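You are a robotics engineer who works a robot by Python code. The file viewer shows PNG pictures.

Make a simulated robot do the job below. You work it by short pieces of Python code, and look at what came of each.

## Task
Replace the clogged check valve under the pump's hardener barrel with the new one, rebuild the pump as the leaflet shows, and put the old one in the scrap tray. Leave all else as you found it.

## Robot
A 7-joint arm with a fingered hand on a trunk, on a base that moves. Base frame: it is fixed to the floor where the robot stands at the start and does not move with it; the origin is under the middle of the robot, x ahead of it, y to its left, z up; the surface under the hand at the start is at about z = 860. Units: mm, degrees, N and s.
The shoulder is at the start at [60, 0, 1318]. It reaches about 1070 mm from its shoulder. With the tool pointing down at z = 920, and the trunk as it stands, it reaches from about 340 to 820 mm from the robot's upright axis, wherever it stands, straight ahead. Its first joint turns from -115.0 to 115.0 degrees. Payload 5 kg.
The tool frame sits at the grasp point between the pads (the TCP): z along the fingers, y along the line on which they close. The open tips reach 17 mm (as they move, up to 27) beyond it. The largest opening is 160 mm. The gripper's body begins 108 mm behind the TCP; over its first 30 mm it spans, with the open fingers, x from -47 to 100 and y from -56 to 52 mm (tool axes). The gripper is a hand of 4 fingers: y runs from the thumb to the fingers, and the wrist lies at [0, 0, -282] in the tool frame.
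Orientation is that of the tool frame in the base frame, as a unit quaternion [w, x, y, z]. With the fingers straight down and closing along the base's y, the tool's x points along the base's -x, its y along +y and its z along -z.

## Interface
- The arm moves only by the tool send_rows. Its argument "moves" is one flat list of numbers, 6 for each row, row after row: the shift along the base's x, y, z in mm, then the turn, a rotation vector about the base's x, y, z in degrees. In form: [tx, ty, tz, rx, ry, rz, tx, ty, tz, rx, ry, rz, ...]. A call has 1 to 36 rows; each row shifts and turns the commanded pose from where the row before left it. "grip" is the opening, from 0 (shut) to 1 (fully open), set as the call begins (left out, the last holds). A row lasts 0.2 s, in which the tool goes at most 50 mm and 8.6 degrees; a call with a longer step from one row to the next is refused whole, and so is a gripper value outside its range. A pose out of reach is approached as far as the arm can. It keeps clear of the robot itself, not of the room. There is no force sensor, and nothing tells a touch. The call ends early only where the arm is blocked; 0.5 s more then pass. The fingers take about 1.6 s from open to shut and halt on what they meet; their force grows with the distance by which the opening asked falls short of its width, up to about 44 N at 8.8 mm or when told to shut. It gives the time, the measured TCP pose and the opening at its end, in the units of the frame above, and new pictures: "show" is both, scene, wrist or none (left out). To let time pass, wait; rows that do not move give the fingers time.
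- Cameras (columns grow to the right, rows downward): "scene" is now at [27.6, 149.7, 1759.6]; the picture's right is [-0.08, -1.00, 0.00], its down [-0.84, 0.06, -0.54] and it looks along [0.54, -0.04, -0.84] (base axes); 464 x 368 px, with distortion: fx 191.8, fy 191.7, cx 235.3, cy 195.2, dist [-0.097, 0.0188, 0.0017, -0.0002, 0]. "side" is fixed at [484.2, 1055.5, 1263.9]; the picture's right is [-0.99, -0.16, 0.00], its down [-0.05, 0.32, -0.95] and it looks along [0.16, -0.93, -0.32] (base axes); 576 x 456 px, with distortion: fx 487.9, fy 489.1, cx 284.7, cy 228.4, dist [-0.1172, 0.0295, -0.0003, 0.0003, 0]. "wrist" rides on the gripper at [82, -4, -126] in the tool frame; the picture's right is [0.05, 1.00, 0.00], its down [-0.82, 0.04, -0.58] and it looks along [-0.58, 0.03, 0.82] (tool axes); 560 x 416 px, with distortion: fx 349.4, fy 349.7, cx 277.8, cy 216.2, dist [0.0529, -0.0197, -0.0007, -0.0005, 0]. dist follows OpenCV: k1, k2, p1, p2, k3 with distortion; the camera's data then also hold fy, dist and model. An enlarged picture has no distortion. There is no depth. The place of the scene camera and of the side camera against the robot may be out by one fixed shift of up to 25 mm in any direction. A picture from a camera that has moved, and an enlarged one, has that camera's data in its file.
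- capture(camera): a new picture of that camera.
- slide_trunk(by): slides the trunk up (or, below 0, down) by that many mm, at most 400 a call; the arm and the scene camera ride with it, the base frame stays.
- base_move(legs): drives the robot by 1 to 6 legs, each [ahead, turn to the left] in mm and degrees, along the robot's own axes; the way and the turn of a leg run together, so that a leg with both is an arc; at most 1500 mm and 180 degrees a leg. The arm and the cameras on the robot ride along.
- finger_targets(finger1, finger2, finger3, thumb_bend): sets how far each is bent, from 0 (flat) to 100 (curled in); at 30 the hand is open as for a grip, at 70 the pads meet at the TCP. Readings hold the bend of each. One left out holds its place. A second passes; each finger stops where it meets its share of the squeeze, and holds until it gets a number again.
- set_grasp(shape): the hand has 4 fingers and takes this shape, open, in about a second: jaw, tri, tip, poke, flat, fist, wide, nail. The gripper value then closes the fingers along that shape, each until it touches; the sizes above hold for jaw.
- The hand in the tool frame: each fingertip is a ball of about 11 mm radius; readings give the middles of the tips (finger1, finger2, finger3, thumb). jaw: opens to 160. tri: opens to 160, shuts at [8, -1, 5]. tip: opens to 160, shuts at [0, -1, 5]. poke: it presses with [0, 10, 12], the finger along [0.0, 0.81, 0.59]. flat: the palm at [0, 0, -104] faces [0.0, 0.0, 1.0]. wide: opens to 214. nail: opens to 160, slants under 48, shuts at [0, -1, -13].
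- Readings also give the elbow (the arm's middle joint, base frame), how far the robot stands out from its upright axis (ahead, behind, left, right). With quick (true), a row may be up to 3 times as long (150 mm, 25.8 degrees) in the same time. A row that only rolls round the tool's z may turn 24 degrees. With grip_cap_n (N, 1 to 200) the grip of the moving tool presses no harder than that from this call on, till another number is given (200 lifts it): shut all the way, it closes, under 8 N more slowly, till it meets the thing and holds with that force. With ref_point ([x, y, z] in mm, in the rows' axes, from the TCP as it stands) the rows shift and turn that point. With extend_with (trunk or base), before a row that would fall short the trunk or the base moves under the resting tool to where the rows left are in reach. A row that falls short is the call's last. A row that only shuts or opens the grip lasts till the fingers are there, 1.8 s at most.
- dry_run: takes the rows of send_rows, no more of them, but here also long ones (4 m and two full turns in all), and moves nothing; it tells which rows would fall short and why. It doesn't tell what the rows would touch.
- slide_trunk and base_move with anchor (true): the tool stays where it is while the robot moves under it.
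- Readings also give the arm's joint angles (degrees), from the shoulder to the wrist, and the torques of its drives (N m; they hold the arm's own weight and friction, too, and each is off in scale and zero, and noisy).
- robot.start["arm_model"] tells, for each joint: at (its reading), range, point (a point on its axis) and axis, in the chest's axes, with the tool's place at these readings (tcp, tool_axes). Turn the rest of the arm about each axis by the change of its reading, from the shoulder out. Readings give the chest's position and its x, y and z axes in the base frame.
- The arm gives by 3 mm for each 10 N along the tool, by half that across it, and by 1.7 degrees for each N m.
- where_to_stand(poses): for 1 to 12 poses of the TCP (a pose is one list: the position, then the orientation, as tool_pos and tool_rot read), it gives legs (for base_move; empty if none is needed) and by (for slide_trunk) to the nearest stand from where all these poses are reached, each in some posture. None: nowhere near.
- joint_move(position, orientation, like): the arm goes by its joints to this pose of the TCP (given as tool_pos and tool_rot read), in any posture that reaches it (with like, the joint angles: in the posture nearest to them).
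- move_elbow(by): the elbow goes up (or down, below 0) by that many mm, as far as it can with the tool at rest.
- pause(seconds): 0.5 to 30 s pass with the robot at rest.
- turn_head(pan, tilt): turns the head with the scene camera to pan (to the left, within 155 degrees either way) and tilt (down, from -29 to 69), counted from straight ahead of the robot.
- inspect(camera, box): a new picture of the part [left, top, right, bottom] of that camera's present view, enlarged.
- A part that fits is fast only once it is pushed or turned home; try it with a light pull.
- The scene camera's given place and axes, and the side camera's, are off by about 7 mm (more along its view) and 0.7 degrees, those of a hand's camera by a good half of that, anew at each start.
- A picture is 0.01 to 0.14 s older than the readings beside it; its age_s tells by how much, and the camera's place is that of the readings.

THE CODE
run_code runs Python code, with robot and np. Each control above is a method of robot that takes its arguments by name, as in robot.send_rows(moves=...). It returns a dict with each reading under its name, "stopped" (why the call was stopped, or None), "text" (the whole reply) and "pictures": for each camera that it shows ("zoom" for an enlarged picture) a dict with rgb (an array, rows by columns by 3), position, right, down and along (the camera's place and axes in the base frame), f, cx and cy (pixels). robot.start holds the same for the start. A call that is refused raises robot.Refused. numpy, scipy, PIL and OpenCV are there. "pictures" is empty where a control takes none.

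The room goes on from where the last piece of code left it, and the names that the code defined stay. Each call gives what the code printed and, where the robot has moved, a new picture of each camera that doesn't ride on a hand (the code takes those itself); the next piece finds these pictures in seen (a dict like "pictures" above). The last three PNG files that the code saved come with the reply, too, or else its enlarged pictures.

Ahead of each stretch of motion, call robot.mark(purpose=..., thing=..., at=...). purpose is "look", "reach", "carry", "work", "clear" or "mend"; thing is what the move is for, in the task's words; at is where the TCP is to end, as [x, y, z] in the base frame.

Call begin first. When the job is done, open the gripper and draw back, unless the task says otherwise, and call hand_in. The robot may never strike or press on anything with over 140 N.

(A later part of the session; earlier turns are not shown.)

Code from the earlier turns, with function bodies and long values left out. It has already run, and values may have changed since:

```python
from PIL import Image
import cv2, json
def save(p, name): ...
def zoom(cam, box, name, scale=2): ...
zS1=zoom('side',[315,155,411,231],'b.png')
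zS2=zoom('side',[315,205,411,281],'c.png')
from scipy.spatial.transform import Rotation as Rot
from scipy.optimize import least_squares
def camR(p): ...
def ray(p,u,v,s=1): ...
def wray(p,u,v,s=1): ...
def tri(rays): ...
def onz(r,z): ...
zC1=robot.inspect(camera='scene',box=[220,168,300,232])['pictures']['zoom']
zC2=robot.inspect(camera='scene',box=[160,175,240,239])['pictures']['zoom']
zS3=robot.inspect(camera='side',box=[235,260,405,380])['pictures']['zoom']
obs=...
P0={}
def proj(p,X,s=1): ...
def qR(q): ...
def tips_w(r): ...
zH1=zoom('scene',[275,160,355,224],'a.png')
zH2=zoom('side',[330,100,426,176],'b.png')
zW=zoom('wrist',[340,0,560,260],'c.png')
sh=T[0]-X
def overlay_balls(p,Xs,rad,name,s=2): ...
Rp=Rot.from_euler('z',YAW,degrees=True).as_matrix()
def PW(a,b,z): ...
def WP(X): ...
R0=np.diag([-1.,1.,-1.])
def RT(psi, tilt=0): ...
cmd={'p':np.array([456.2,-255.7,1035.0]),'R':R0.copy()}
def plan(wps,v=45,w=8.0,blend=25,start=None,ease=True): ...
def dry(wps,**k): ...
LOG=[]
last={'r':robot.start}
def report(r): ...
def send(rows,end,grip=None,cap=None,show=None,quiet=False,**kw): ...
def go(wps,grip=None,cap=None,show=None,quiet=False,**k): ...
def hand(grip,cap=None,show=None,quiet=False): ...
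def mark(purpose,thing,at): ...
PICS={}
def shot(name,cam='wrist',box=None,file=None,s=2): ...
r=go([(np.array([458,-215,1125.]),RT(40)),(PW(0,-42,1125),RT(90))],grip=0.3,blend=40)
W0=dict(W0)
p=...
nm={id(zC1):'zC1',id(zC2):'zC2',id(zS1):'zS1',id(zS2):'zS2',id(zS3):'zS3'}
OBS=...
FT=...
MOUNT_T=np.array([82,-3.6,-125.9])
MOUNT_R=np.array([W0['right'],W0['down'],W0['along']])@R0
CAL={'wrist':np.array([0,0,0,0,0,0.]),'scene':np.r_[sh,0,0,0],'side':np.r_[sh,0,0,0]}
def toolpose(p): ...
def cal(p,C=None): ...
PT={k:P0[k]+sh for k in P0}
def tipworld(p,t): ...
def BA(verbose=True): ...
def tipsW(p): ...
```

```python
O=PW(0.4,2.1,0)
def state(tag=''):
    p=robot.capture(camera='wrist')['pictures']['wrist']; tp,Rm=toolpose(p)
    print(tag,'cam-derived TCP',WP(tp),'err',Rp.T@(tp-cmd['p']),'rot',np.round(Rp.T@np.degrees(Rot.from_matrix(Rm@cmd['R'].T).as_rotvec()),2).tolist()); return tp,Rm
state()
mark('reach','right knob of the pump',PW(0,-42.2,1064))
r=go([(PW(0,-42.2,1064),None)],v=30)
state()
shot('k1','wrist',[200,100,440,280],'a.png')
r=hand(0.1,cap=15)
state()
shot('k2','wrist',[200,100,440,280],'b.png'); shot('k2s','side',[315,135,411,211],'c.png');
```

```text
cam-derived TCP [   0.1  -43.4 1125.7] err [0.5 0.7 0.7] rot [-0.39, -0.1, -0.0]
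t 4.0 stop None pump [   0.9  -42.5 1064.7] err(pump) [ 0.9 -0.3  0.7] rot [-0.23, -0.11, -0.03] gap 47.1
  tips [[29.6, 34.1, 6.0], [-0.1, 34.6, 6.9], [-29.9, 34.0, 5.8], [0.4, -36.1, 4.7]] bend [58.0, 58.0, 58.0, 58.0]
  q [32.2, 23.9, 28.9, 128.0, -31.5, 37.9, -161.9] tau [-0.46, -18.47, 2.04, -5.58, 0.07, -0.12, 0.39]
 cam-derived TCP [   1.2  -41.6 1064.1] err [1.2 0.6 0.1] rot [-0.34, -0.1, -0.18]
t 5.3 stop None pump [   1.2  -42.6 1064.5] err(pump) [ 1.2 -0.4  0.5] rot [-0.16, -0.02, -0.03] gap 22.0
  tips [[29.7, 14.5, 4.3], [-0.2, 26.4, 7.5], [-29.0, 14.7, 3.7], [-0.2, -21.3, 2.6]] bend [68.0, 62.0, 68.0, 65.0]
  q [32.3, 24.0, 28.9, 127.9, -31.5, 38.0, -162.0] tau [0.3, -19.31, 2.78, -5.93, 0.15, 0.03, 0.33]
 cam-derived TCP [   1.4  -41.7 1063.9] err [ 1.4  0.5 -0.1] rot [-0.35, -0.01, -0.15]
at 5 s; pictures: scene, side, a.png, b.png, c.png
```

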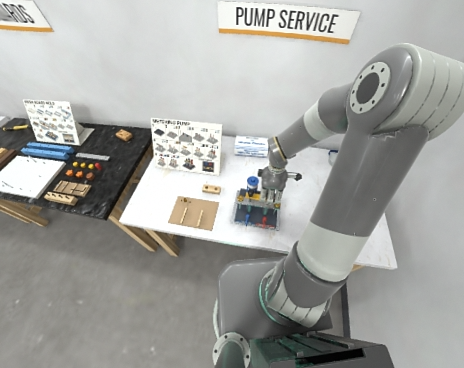

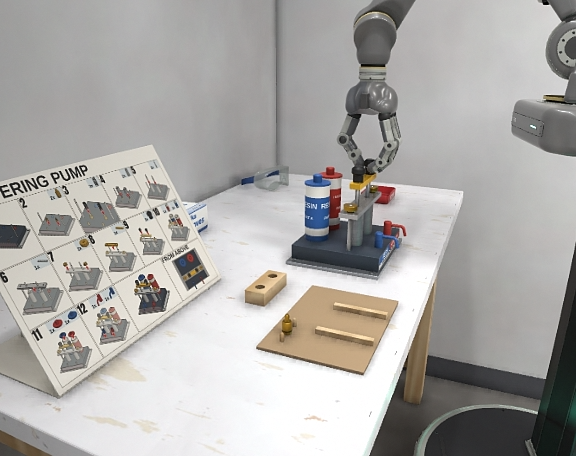

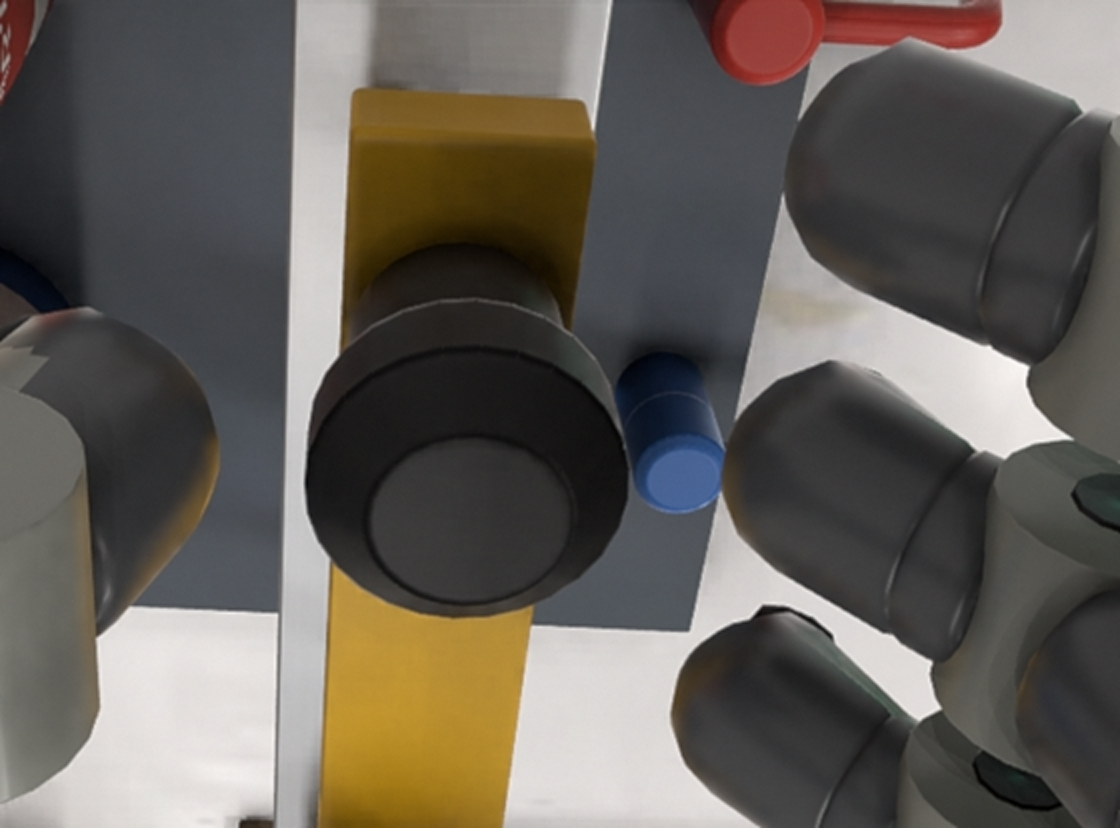

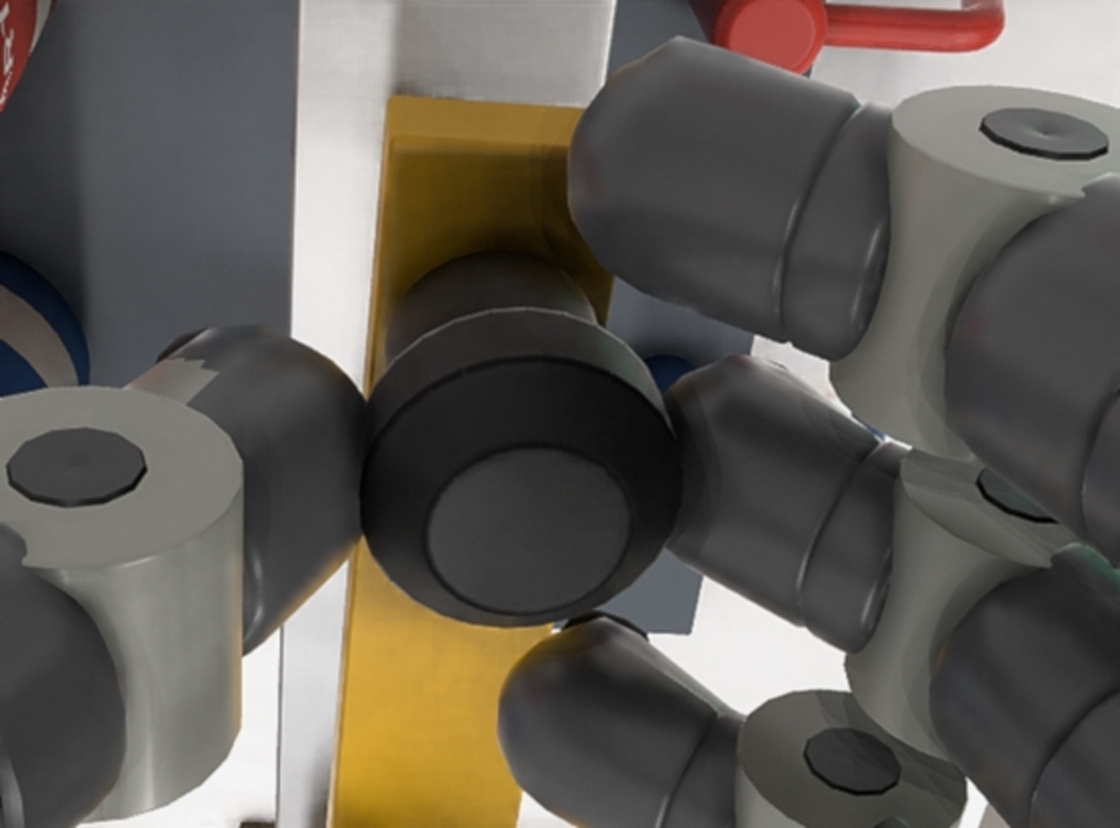

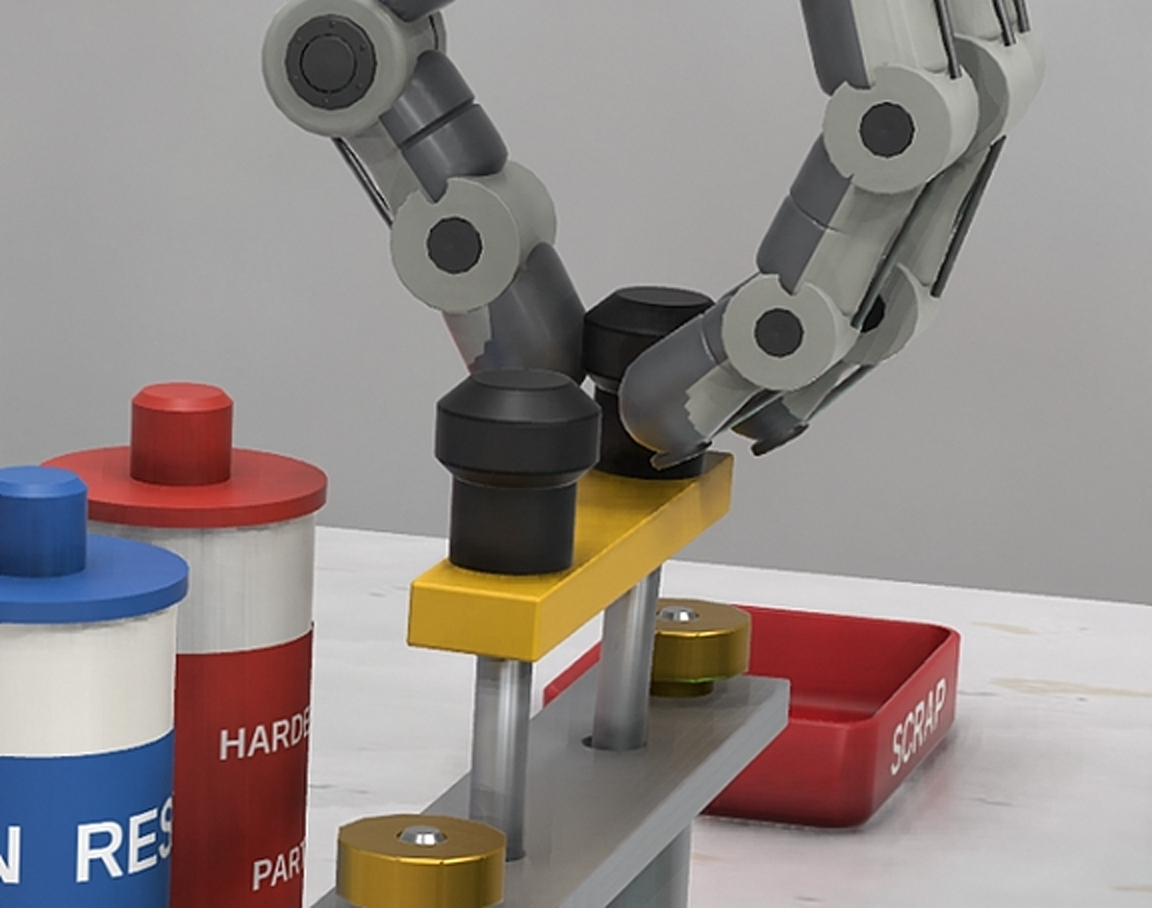

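```python
mark('work','right knob of the pump',PW(3,-42.2,1072))
r=go([(PW(3,-42.2,1065),None),(PW(3,-42.2,1072),None)],v=3,blend=1)
state()
shot('k3','wrist',[200,100,440,280],'b.png'); shot('k3s','side',[315,135,411,211],'c.png');
```

```text
t 6.6 stop None pump [   4.   -41.5 1071.1] err(pump) [ 1.   0.7 -0.9] rot [-0.23, -0.11, -0.03] gap 19.4
  tips [[30.4, 13.9, 4.1], [-0.2, 26.4, 7.5], [-29.9, 14.1, 3.7], [0.4, -21.3, 3.3]] bend [69.0, 62.0, 69.0, 65.0]
  q [32.8, 23.3, 29.5, 127.4, -31.0, 39.2, -163.1] tau [-0.81, -18.14, 2.1, -5.3, 0.08, -0.1, 0.47]
 cam-derived TCP [   4.1  -41.3 1072.5] err [1.1 0.9 0.5] rot [-0.33, -0.04, -0.14]
at 7 s; pictures: scene, side, b.png, c.png
```

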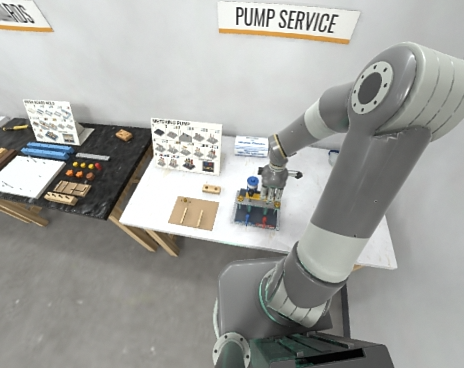

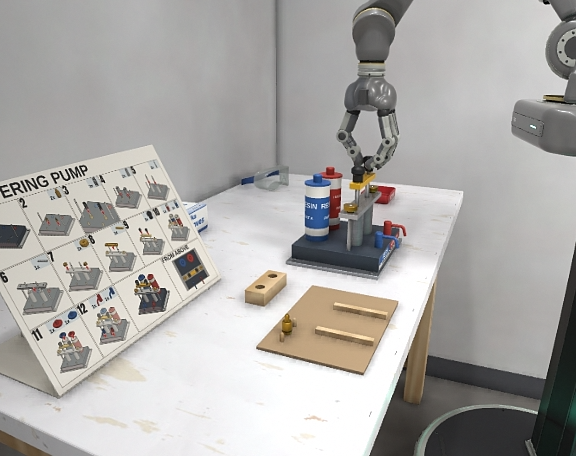

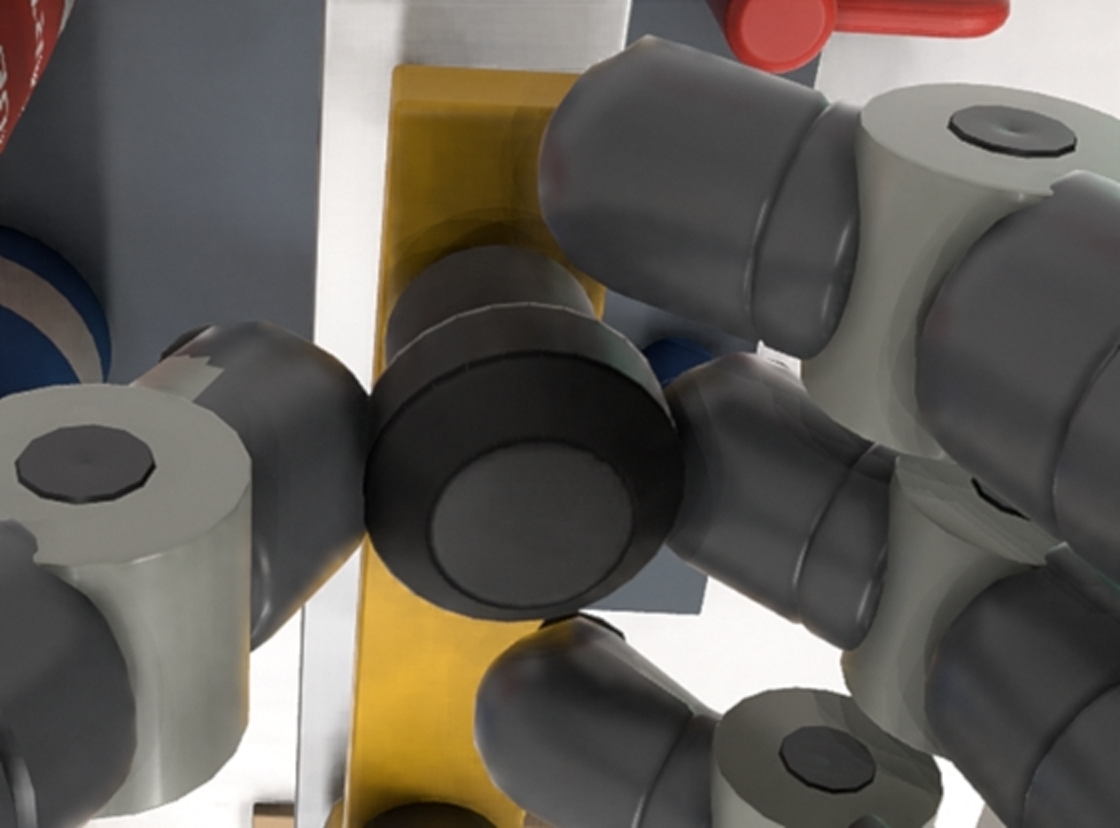

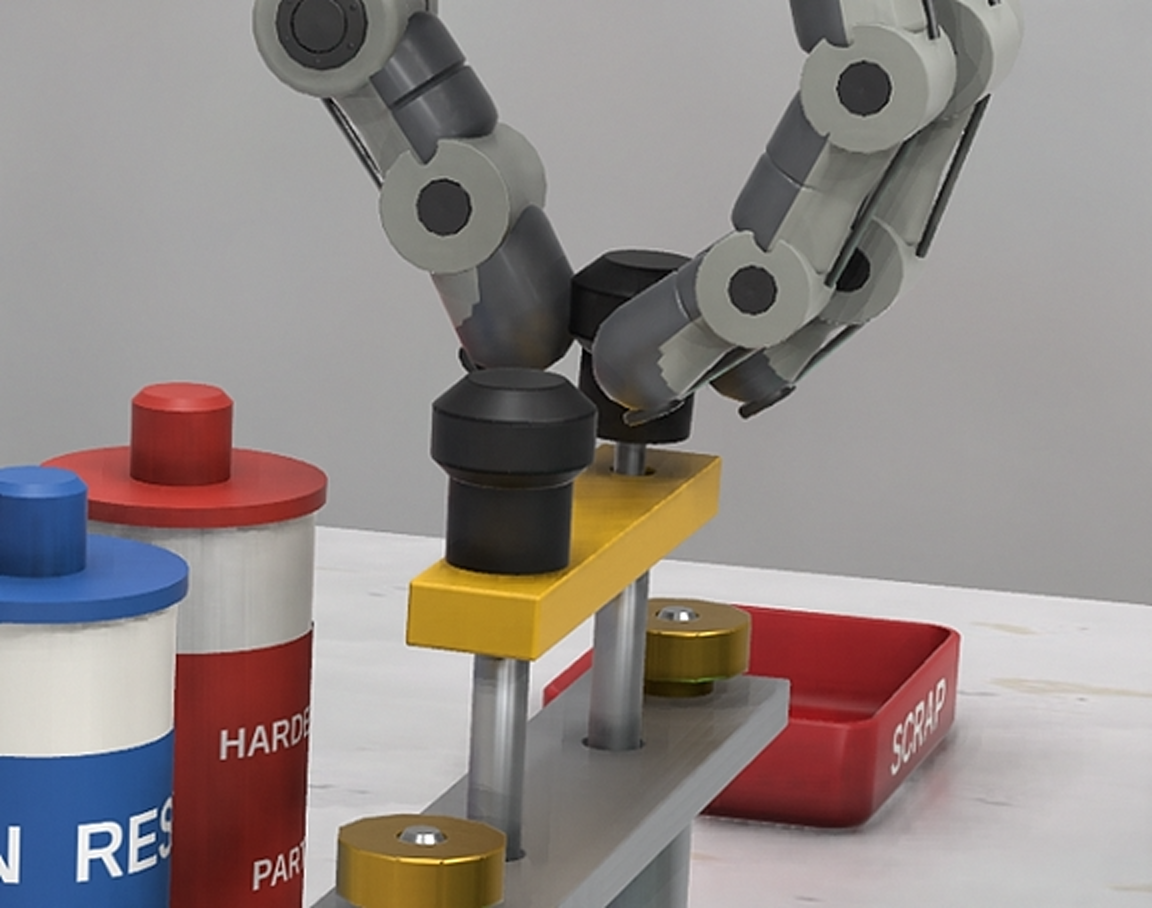

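```python
mark('carry','right knob of the pump',PW(17,238,892))
r=go([(PW(3,-42.2,1098),None,12),(PW(3,-42.2,1130),None,30),(PW(17,200,1110),None),(PW(17,238,1000),None),(PW(17,238,925),None,35)],blend=[5,22,60,30])
state()
shot('m1',file='a.png'); shot('m1s','side',[325,150,395,206],'b.png'); shot('m1t','side',[250,200,400,340],'c.png');
```

```text
t 10.1 stop None pump [ 16.2 240.  925.4] err(pump) [-0.8  2.   0.4] rot [0.16, 0.02, -0.1] gap 19.4
  tips [[29.3, 13.1, 3.2], [0.5, 25.4, 7.2], [-29.7, 12.6, 3.5], [0.4, -21.3, 3.3]] bend [70.0, 62.0, 70.0, 65.0]
  q [-5.8, 53.4, 23.3, 101.4, -45.4, 38.0, -123.8] tau [-0.05, -28.56, 3.71, -4.86, 0.06, -0.15, 0.46]
 cam-derived TCP [ 16.1 240.3 925.5] err [-0.9  2.3  0.5] rot [0.13, 0.01, -0.19]
at 10 s; pictures: scene, side, a.png, b.png, c.png
```

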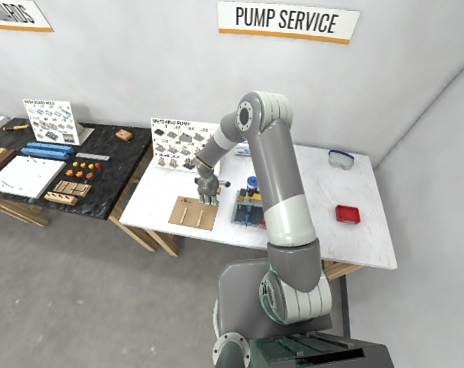

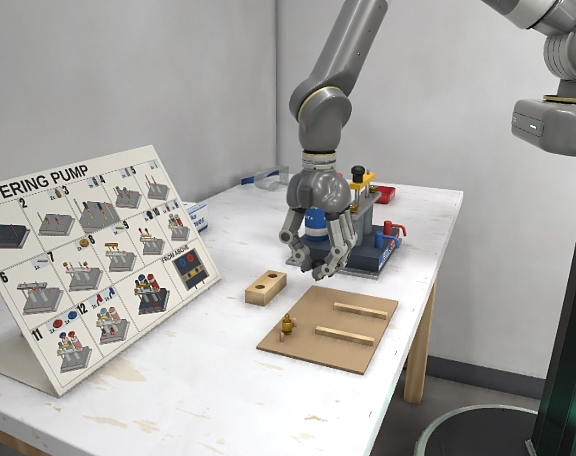

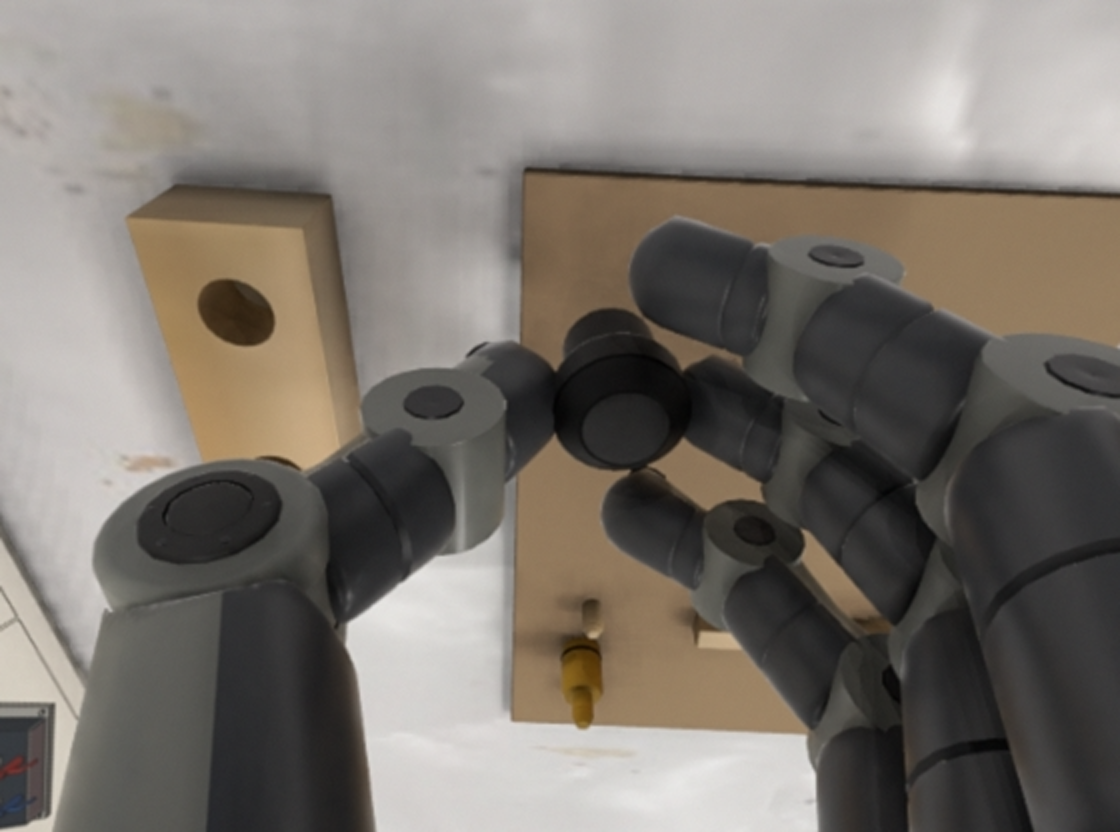

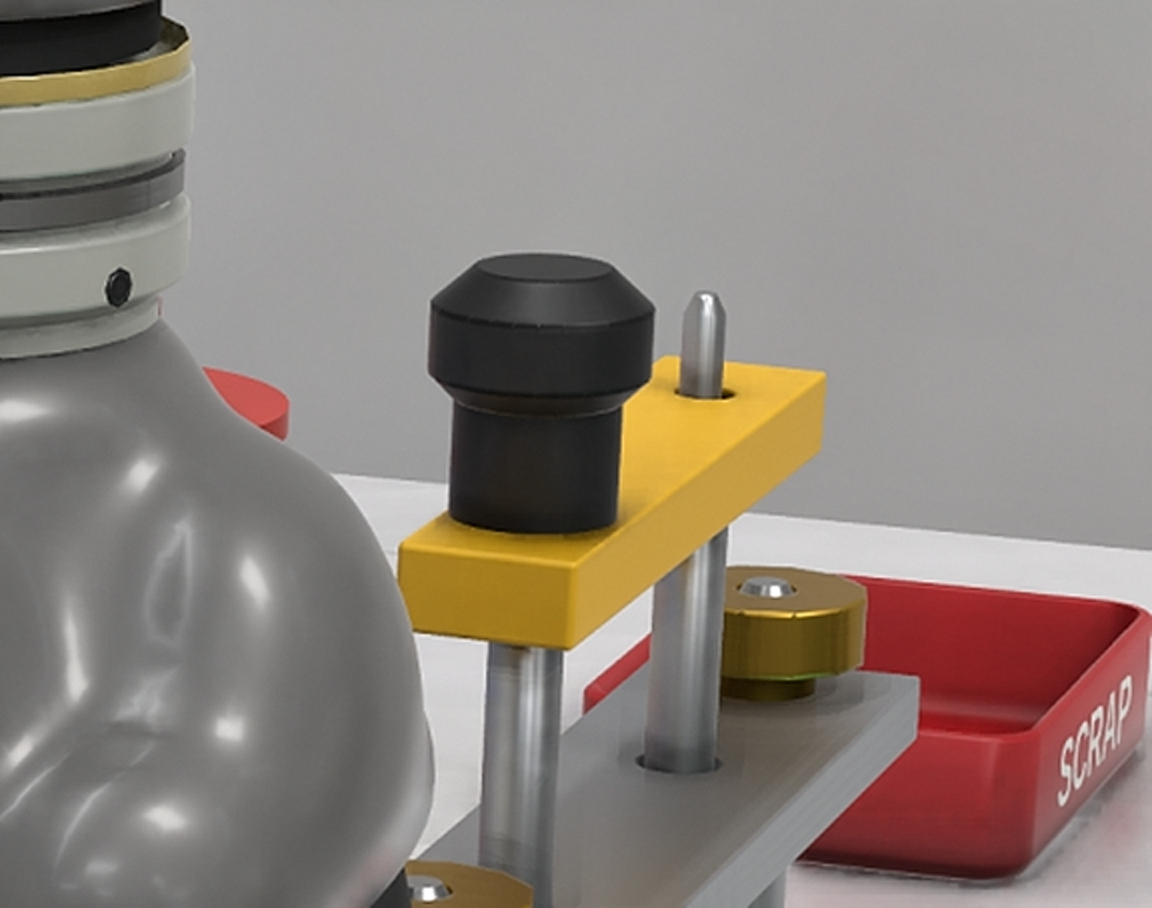

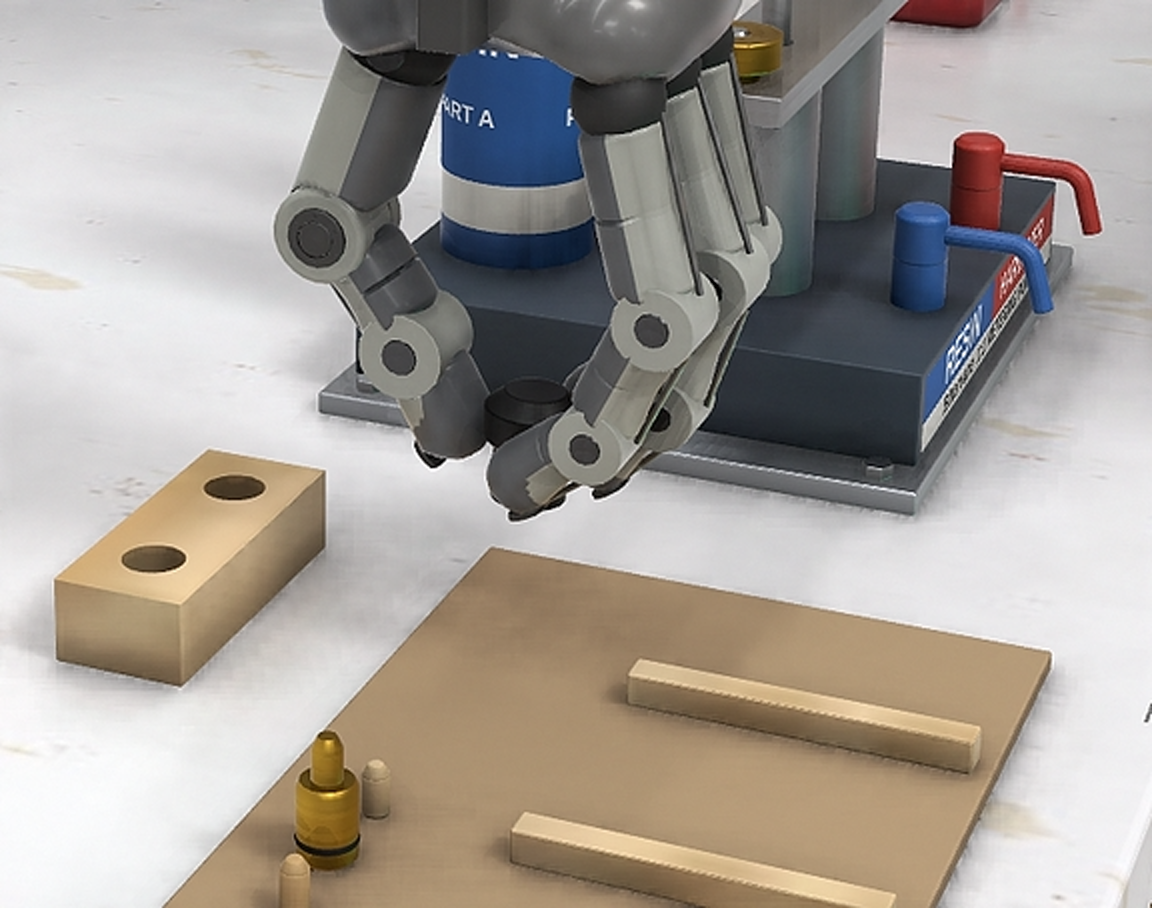

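```python
OBS+=[('holeR','m1',236,312),('matBR','m1',526,172),('matBL','m1',511,720),('valve','m1',583,724),('pegR','m1',593,635),
('knobR','k1',469,517),('spB','k1',679,477),('spR','k1',769,34),('ykFR','k1',595,141),
('holeR','m1t',235,487),('holeL','m1t',153,558),('matBR','m1t',491,547),('matFR','m1t',1052,652),('valve','m1t',328,734),('pegR','m1t',376,762),('pegL','m1t',294,856),
('knobL','m1s',544,266),('nutR','m1s',766,584),('spB','m1t',922,209),('spR','m1t',979,139)]
OBS=[o for o in OBS if o[:2]!=('knobL','zC1')]
BA()
for k in PT: print(k,WP(PT[k]))
```

```text
{'wrist': [-1.53, -5.05, 1.37, 1.26, -0.11, -0.34], 'scene': [-11.16, -2.14, 16.05, -0.31, -0.16, -0.09], 'side': [-15.25, -6.22, 13.84, -0.06, -0.65, 0.28]} cost 28.1
sd [0.94, 1.41, 1.25, 0.24, 0.07, 0.17, 4.6, 4.83, 2.66, 0.24, 0.25, 0.19, 4.84, 3.99, 3.82, 0.19, 0.24, 0.18]
('knobR', 'zC1', [-0.35, -0.86])
('matFL', 'zC2', [0.36, 0.67])
('spR', 'w1a', [-0.55, -0.5])
('holeR', 'w1c', [-0.45, -0.74])
('boltFR', 'zC1', [0.33, 0.97])
('knobR', 'k1', [0.76, 0.09])
('spB', 'k1', [1.0, 0.49])
('spR', 'k1', [0.39, 0.67])
('tip', 'zH2', [-0.86, 0.07])
('tip', 'zH2', [-0.78, 0.2])
nutL [  -1.7   88.2 1001.4]
nutR [  -0.8  -87.7 1000.5]
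knobL [  -2.4   43.3 1072.6]
knobR [  -1.9  -41.2 1071.6]
lidB [  87.8   43.  1047.8]
lidR [  88.2  -41.1 1047.4]
spB [-53.1  41.8 933.1]
spR [-53.  -41.8 932.8]
boltFL [-60.7 114.8 873. ]
plFL [-20.9 104.6 985.7]
plFR [ -20.3 -104.5  984.7]
ykFL [ -13.2   63.9 1038. ]
ykBL [   9.5   64.1 1038.9]
ykFR [ -12.9  -63.2 1038.3]
matBL [ 33.  448.3 867.8]
matFL [-136.   447.6  866.1]
matFR [-135.2  208.9  865.8]
matBR [ 33.8 209.9 867.6]
holeL [103.8 296.5 888.9]
holeR [103.9 243.  888.9]
valve [  5.7 393.8 902.5]
pegL [  3.8 417.9 882.2]
pegR [  3.5 368.8 882.6]
railL_B [-36.9 374.4 877.7]
railL_F [-130.6  373.   876.7]
railR_B [-36.4 284.6 877.4]
railR_F [-130.5  283.4  876.4]
boltFR [ -59.8 -115.6  869.9]
boltBR [ 115.1 -115.3  871.1]
at 10 s; pictures: none, as the robot has not moved
```

```python
GROUP={'w0':'w0','zW':'w0','w1':'w1','w1a':'w1','w1b':'w1','w1c':'w1'}
LEVEL=[['matBL','matFL','matFR','matBR'],['nutL','nutR'],['knobL','knobR'],['lidB','lidR'],['spB','spR'],['boltFL','boltFR','boltBR'],['plFL','plFR'],['holeL','holeR'],['pegL','pegR'],['railL_B','railL_F','railR_B','railR_F']]
DP={}
def grp(k): return GROUP.get(k,k)
def cal2(k,C=None,D=None):
    D=DP if D is None else D; p=PICS[k]; q=cal(p,C)
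    if p['cam']=='wrist' and grp(k) in D:
        d=D[grp(k)]; tp,_=toolpose(p); dR=Rot.from_rotvec(np.radians(d[3:])).as_matrix()
        q['position']=tp+d[:3]+dR@(q['position']-tp); q['right'],q['down'],q['along']=camR(q)@dR.T
    return q
FT+=[('w1b',[30,34.2,6.0],905,173),('w1b',[0,34.2,6.0],826,478),('w1b',[-30,34.2,6.0],766,716)]
def BA(verbose=True,sp=0.5,sr=0.15):
    names=sorted({o[0] for o in OBS}); gs=sorted({grp(o[1]) for o in OBS if PICS[o[1]]['cam']=='wrist'})
    for n in names:
        if n not in PT: PT[n]=tri([wray(cal2(o[1]),o[2],o[3],2) for o in OBS if o[0]==n])[0]
    n0=18+3*len(names)
    x0=np.r_[CAL['wrist'],CAL['scene'],CAL['side'],np.concatenate([PT[n] for n in names]),np.concatenate([DP.get(g,np.zeros(6)) for g in gs])]
    def un(x): return {'wrist':x[:6],'scene':x[6:12],'side':x[12:18]},{n:x[18+3*i:21+3*i] for i,n in enumerate(names)},{g:x[n0+6*i:n0+6*i+6] for i,g in enumerate(gs)}
    rays=[ray(PICS[o[1]],o[2],o[3],2) for o in OBS]; ks={o[1] for o in OBS}|{f[0] for f in FT}
    def res(x,det=False):
        C,Pn,D=un(x); cp={k:cal2(k,C,D) for k in ks}; cr={k:camR(cp[k]) for k in ks}; out=[]; DD=[]
        for i,(n,k,u,v) in enumerate(OBS):
            q=cp[k]; c=cr[k]@(Pn[n]-q['position']); e=(c[:2]-rays[i][:2]*c[2]); sg=np.hypot(0.2,c[2]/q['f']*0.7); out+=list(e/sg); DD.append((n,k,np.round(e,2).tolist()))
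        for k,t,u,v in FT:
            q=cal(PICS[k],C); c=camR(q)@(tipworld(PICS[k],t)-q['position']); e=(c[:2]-ray(PICS[k],u,v,2)[:2]*c[2]); out+=list(e/(0.5 if PICS[k]['cam']=='wrist' else 1.0)); DD.append(('tip',k,np.round(e,2).tolist()))
        out+=list(C['wrist'][:3]/8)+list(C['wrist'][3:]/0.5)+list(C['scene'][3:]/0.7)+list(C['side'][3:]/0.7)+list((C['scene'][:3]-C['side'][:3])/10)
        for g in gs: out+=list(D[g][:3]/sp)+list(D[g][3:]/sr)
        for L in LEVEL:
            z=np.array([Pn[n][2] for n in L]); out+=list((z-z.mean())/0.2)
        return DD if det else np.array(out)
    s=least_squares(res,x0,loss='soft_l1',max_nfev=30); C,Pn,D=un(s.x); CAL.update(C); PT.update(Pn); DP.update(D)
    cov=np.linalg.pinv(s.jac.T@s.jac)
    print({k:np.round(v,2).tolist() for k,v in C.items()},'cost',round(s.cost,1)); print('sd',np.round(np.sqrt(np.diag(cov))[:6],2).tolist())
    if verbose:
        for g in gs: print(g,np.round(Rp.T@D[g][:3],2).tolist(),np.round(Rp.T@D[g][3:],2).tolist())
        for d in res(s.x,True):
            if np.hypot(*d[2])>0.7: print(d)
BA()
for k in PT: print(k,WP(PT[k]))
```

```text
{'wrist': [-0.55, -8.66, 4.87, 0.42, -0.17, -0.08], 'scene': [-1.65, -7.37, 17.66, -0.05, 0.37, -0.16], 'side': [-5.03, -8.29, 10.93, -0.13, 0.03, -0.04]} cost 18.4
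sd [0.59, 0.56, 0.78, 0.18, 0.14, 0.16]
k1 [-0.88, 0.33, 0.09] [0.07, 0.0, 0.01]
m1 [0.06, -0.07, -0.26] [-0.04, -0.0, 0.03]
w0 [-0.03, 0.28, 0.12] [0.11, 0.02, -0.01]
w1 [0.86, -0.55, 0.1] [0.0, -0.13, -0.0]
('knobR', 'zC1', [0.02, -1.11])
('railL_F', 'zC2', [-0.15, -0.71])
nutL [  0.4  86.4 999.5]
nutR [  0.4 -89.2 999.4]
knobL [   0.4   40.9 1070.6]
knobR [   0.3  -43.1 1070.4]
lidB [  90.1   41.  1045.1]
lidR [  89.9  -43.2 1045. ]
spB [-52.1  40.4 932.3]
spR [-52.6 -42.9 932.3]
boltFL [-59.9 113.2 871.8]
plFL [-18.9 102.8 984. ]
plFR [ -19.2 -105.8  984. ]
ykFL [ -10.7   62.1 1036.3]
ykBL [  11.9   62.3 1036.9]
ykFR [ -11.3  -64.6 1037.2]
matBL [ 35.1 446.7 865. ]
matFL [-133.7  446.9  865. ]
matFR [-133.9  207.5  865. ]
matBR [ 34.8 208.2 865.1]
holeL [105.3 294.4 885.5]
holeR [105.1 241.  885.6]
valve [  8.  392.3 899.7]
pegL [  5.8 416.8 879.8]
pegR [  5.5 367.3 879.9]
railL_B [-34.9 373.1 875.6]
railL_F [-128.6  372.1  875.6]
railR_B [-34.8 283.1 875.6]
railR_F [-128.8  282.3  875.6]
boltFR [ -59.9 -116.1  871.8]
boltBR [ 113.6 -116.1  871.8]
at 10 s; pictures: none, as the robot has not moved
```

```python
O=PW(0.3,-1.2,0)
def T2(*a): return tri([wray(cal2(k),u,v,2) for k,u,v in a])
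X,e=T2(('m1',625,428),('m1t',530,387)); print(WP(X),e)
cmd['p']=cmd['p'].copy()
z=WP(cmd['p'])[2]-(X[2]-33.5-865.0)-0.6; print(z)
p=cmd['p'].copy(); p[2]=z
go([(p+[0,0,4],None,20),(p,None,4)],blend=1); state()
shot('m2s','side',[270,240,366,316],'a.png')
mark('clear','right knob of the pump',p+[0,0,60])
hand(0.3)
KR_park=dict(cmd)
shot('m2','wrist',[200,100,440,280],'b.png')
go([(p+[0,0,70],None)],v=35)
shot('m3s','side',[270,240,366,316],'c.png');
```

```text
[ 11.8 239.3 932.6] [0.8, 0.8]
890.3472552247711
t 11.2 stop None pump [ 17.  239.4 890.5] err(pump) [0.3 0.2 0.2] rot [0.16, 0.02, -0.1] gap 18.5
  tips [[29.3, 13.1, 3.2], [0.5, 25.4, 7.2], [-29.7, 12.6, 3.5], [0.4, -21.3, 3.3]] bend [70.0, 63.0, 70.0, 65.0]
  q [-6.9, 57.2, 21.5, 99.7, -46.4, 35.1, -121.8] tau [-1.06, -27.87, 3.9, -3.43, 0.31, -0.05, 0.44]
 cam-derived TCP [ 16.8 240.2 891. ] err [0.1 1.  0.7] rot [0.1, -0.0, -0.1]
t 12.7 stop None pump [ 16.7 240.3 890.5] err(pump) [-0.   1.1  0.2] rot [0.16, 0.02, -0.1] gap 47.3
  tips [[30.8, 33.4, 6.2], [0.4, 34.9, 6.3], [-30.3, 33.4, 5.4], [0.0, -37.1, 3.8]] bend [58.0, 58.0, 58.0, 58.0]
  q [-7.0, 57.3, 21.4, 99.7, -46.4, 35.0, -121.7] tau [-0.22, -29.38, 4.47, -4.92, 0.24, -0.08, 0.38]
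t 13.7 stop None pump [ 17.4 238.5 961.2] err(pump) [ 0.7 -0.7  0.9] rot [0.18, -0.14, -0.1] gap 47.6
  tips [[30.8, 33.4, 6.2], [0.4, 34.9, 6.3], [-30.3, 33.4, 5.4], [0.0, -37.1, 3.8]] bend [58.0, 58.0, 58.0, 58.0]
  q [-3.8, 49.3, 25.5, 103.0, -44.7, 41.1, -126.0] tau [-0.19, -26.93, 4.86, -5.66, 0.29, -0.01, 0.4]
at 14 s; pictures: scene, side, a.png, b.png, c.png
```

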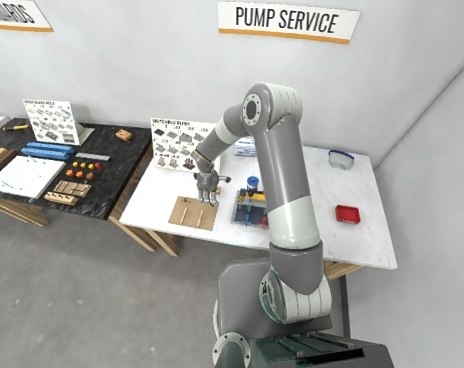

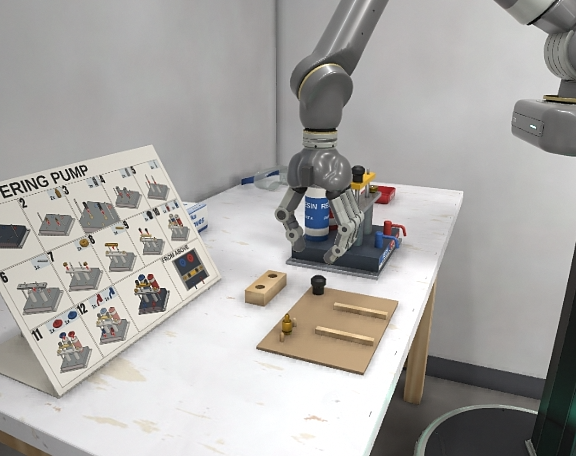

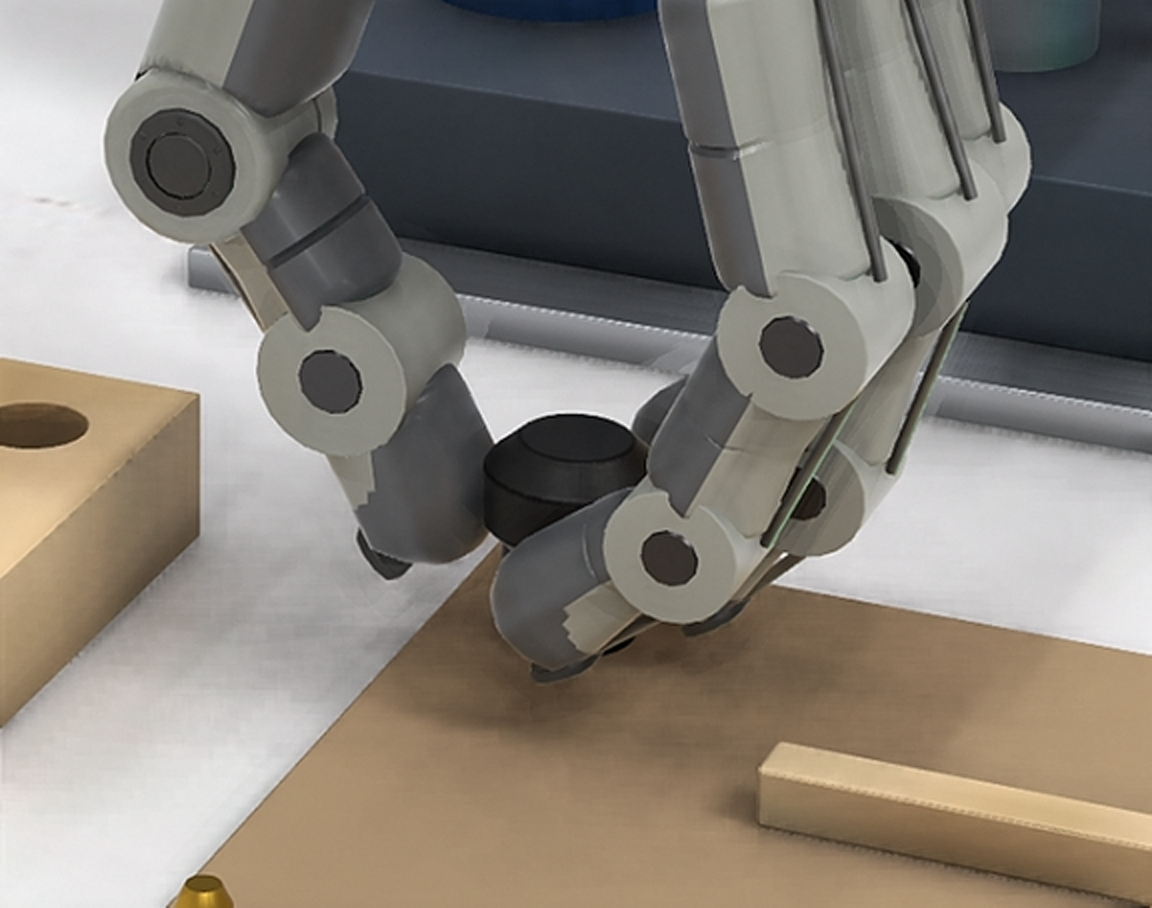

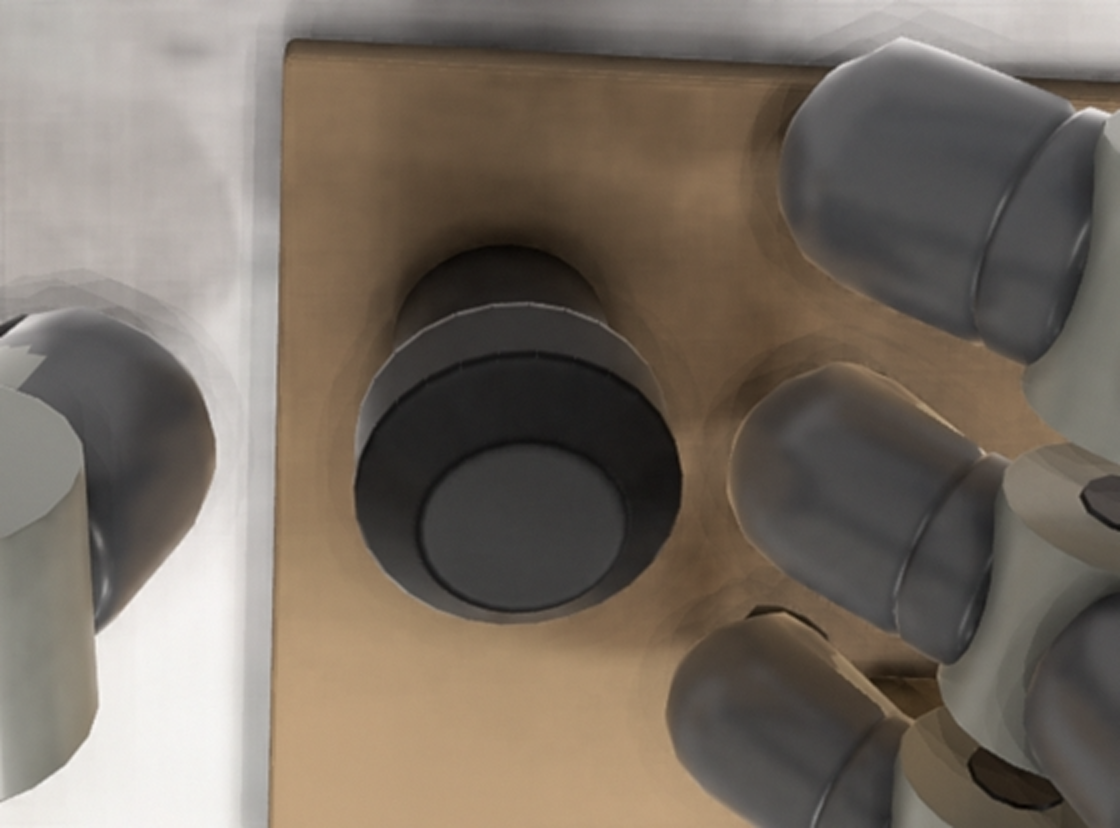

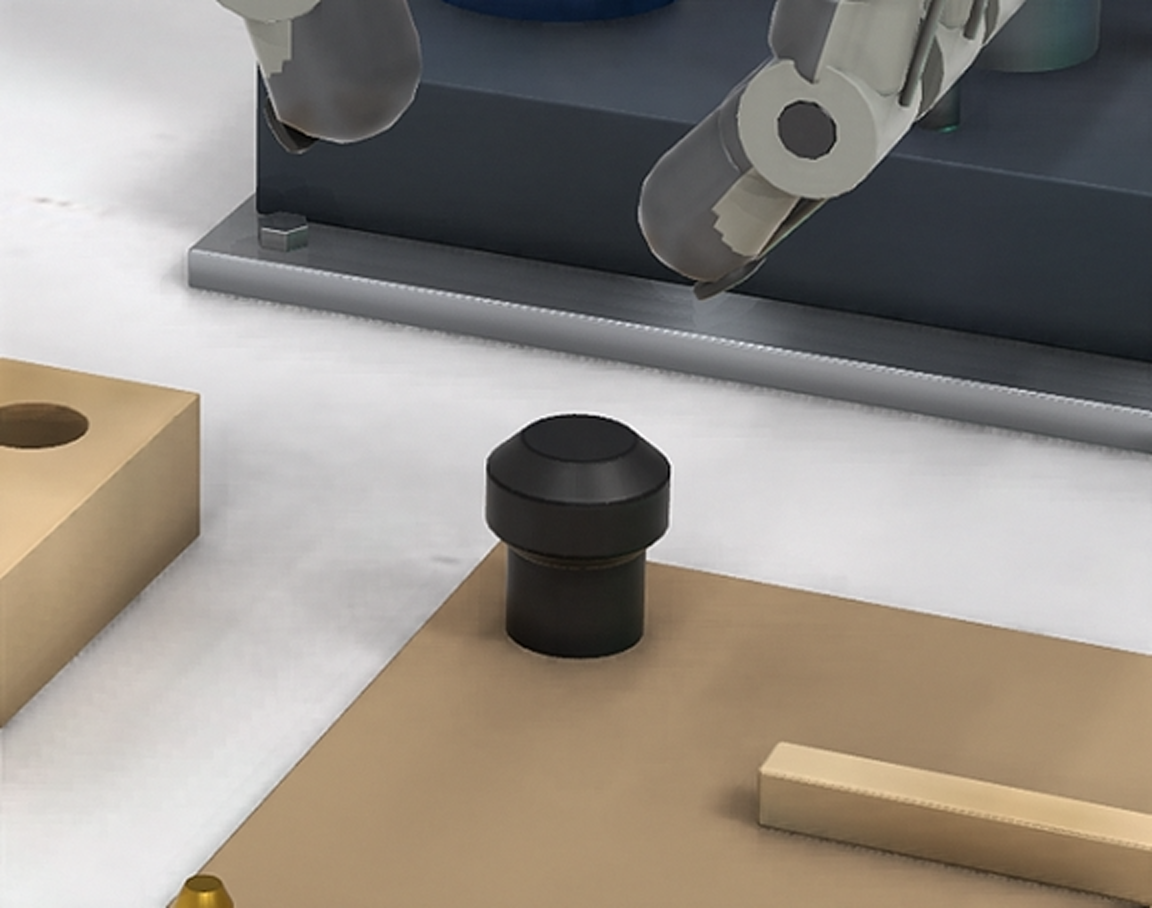

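```python
mark('reach','left knob of the pump',PW(3.5,42.1,1064))
go([(PW(12,205,1115),None),(PW(3.5,42.1,1115),None),(PW(3.5,42.1,1064),None,25)],blend=[60,25],grip=0.3)
state(); shot('kl1','wrist',[200,100,440,280],'a.png')
hand(0.1,cap=15); shot('kl2','wrist',[200,100,440,280],'b.png')
mark('work','left knob of the pump',PW(3.5,42.1,1073))
go([(PW(3.5,42.1,1073),None)],v=4); state()
shot('kl3','side',[315,135,411,211],'c.png');
```

```text
t 16.2 stop None pump [   5.1   42.2 1064.5] err(pump) [1.6 0.1 0.5] rot [0.07, 0.09, -0.1] gap 47.7
  tips [[30.8, 33.4, 6.2], [0.4, 34.9, 6.3], [-30.3, 33.4, 5.4], [0.0, -37.1, 3.8]] bend [58.0, 58.0, 58.0, 58.0]
  q [23.1, 27.0, 31.1, 123.6, -34.3, 40.8, -150.9] tau [-0.94, -20.31, 3.35, -5.42, 0.11, -0.2, 0.5]
 cam-derived TCP [   5.1   42.7 1064.8] err [1.6 0.6 0.8] rot [0.06, 0.07, -0.1]
t 17.5 stop None pump [   4.7   42.3 1064.7] err(pump) [1.2 0.2 0.7] rot [0.07, 0.09, -0.1] gap 22.6
  tips [[29.8, 16.2, 3.9], [0.1, 26.9, 6.8], [-29.7, 15.7, 4.0], [0.2, -19.9, 3.0]] bend [68.0, 62.0, 68.0, 65.0]
  q [23.1, 27.0, 31.1, 123.6, -34.2, 40.9, -151.0] tau [0.3, -20.8, 3.56, -6.67, 0.1, -0.16, 0.43]
t 18.6 stop None pump [   4.1   41.1 1073.8] err(pump) [ 0.6 -1.   0.8] rot [0.18, -0.14, -0.1] gap 20.5
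  tips [[30.0, 14.2, 3.9], [0.1, 26.9, 6.8], [-29.8, 14.4, 3.6], [0.2, -19.9, 3.0]] bend [69.0, 62.0, 69.0, 65.0]
  q [23.9, 25.8, 31.9, 123.8, -33.5, 41.8, -152.0] tau [-0.22, -18.8, 2.81, -5.57, -0.01, -0.15, 0.48]
 cam-derived TCP [   4.    41.1 1074.3] err [ 0.5 -1.   1.3] rot [0.05, -0.02, -0.13]
at 19 s; pictures: scene, side, a.png, b.png, c.png
```

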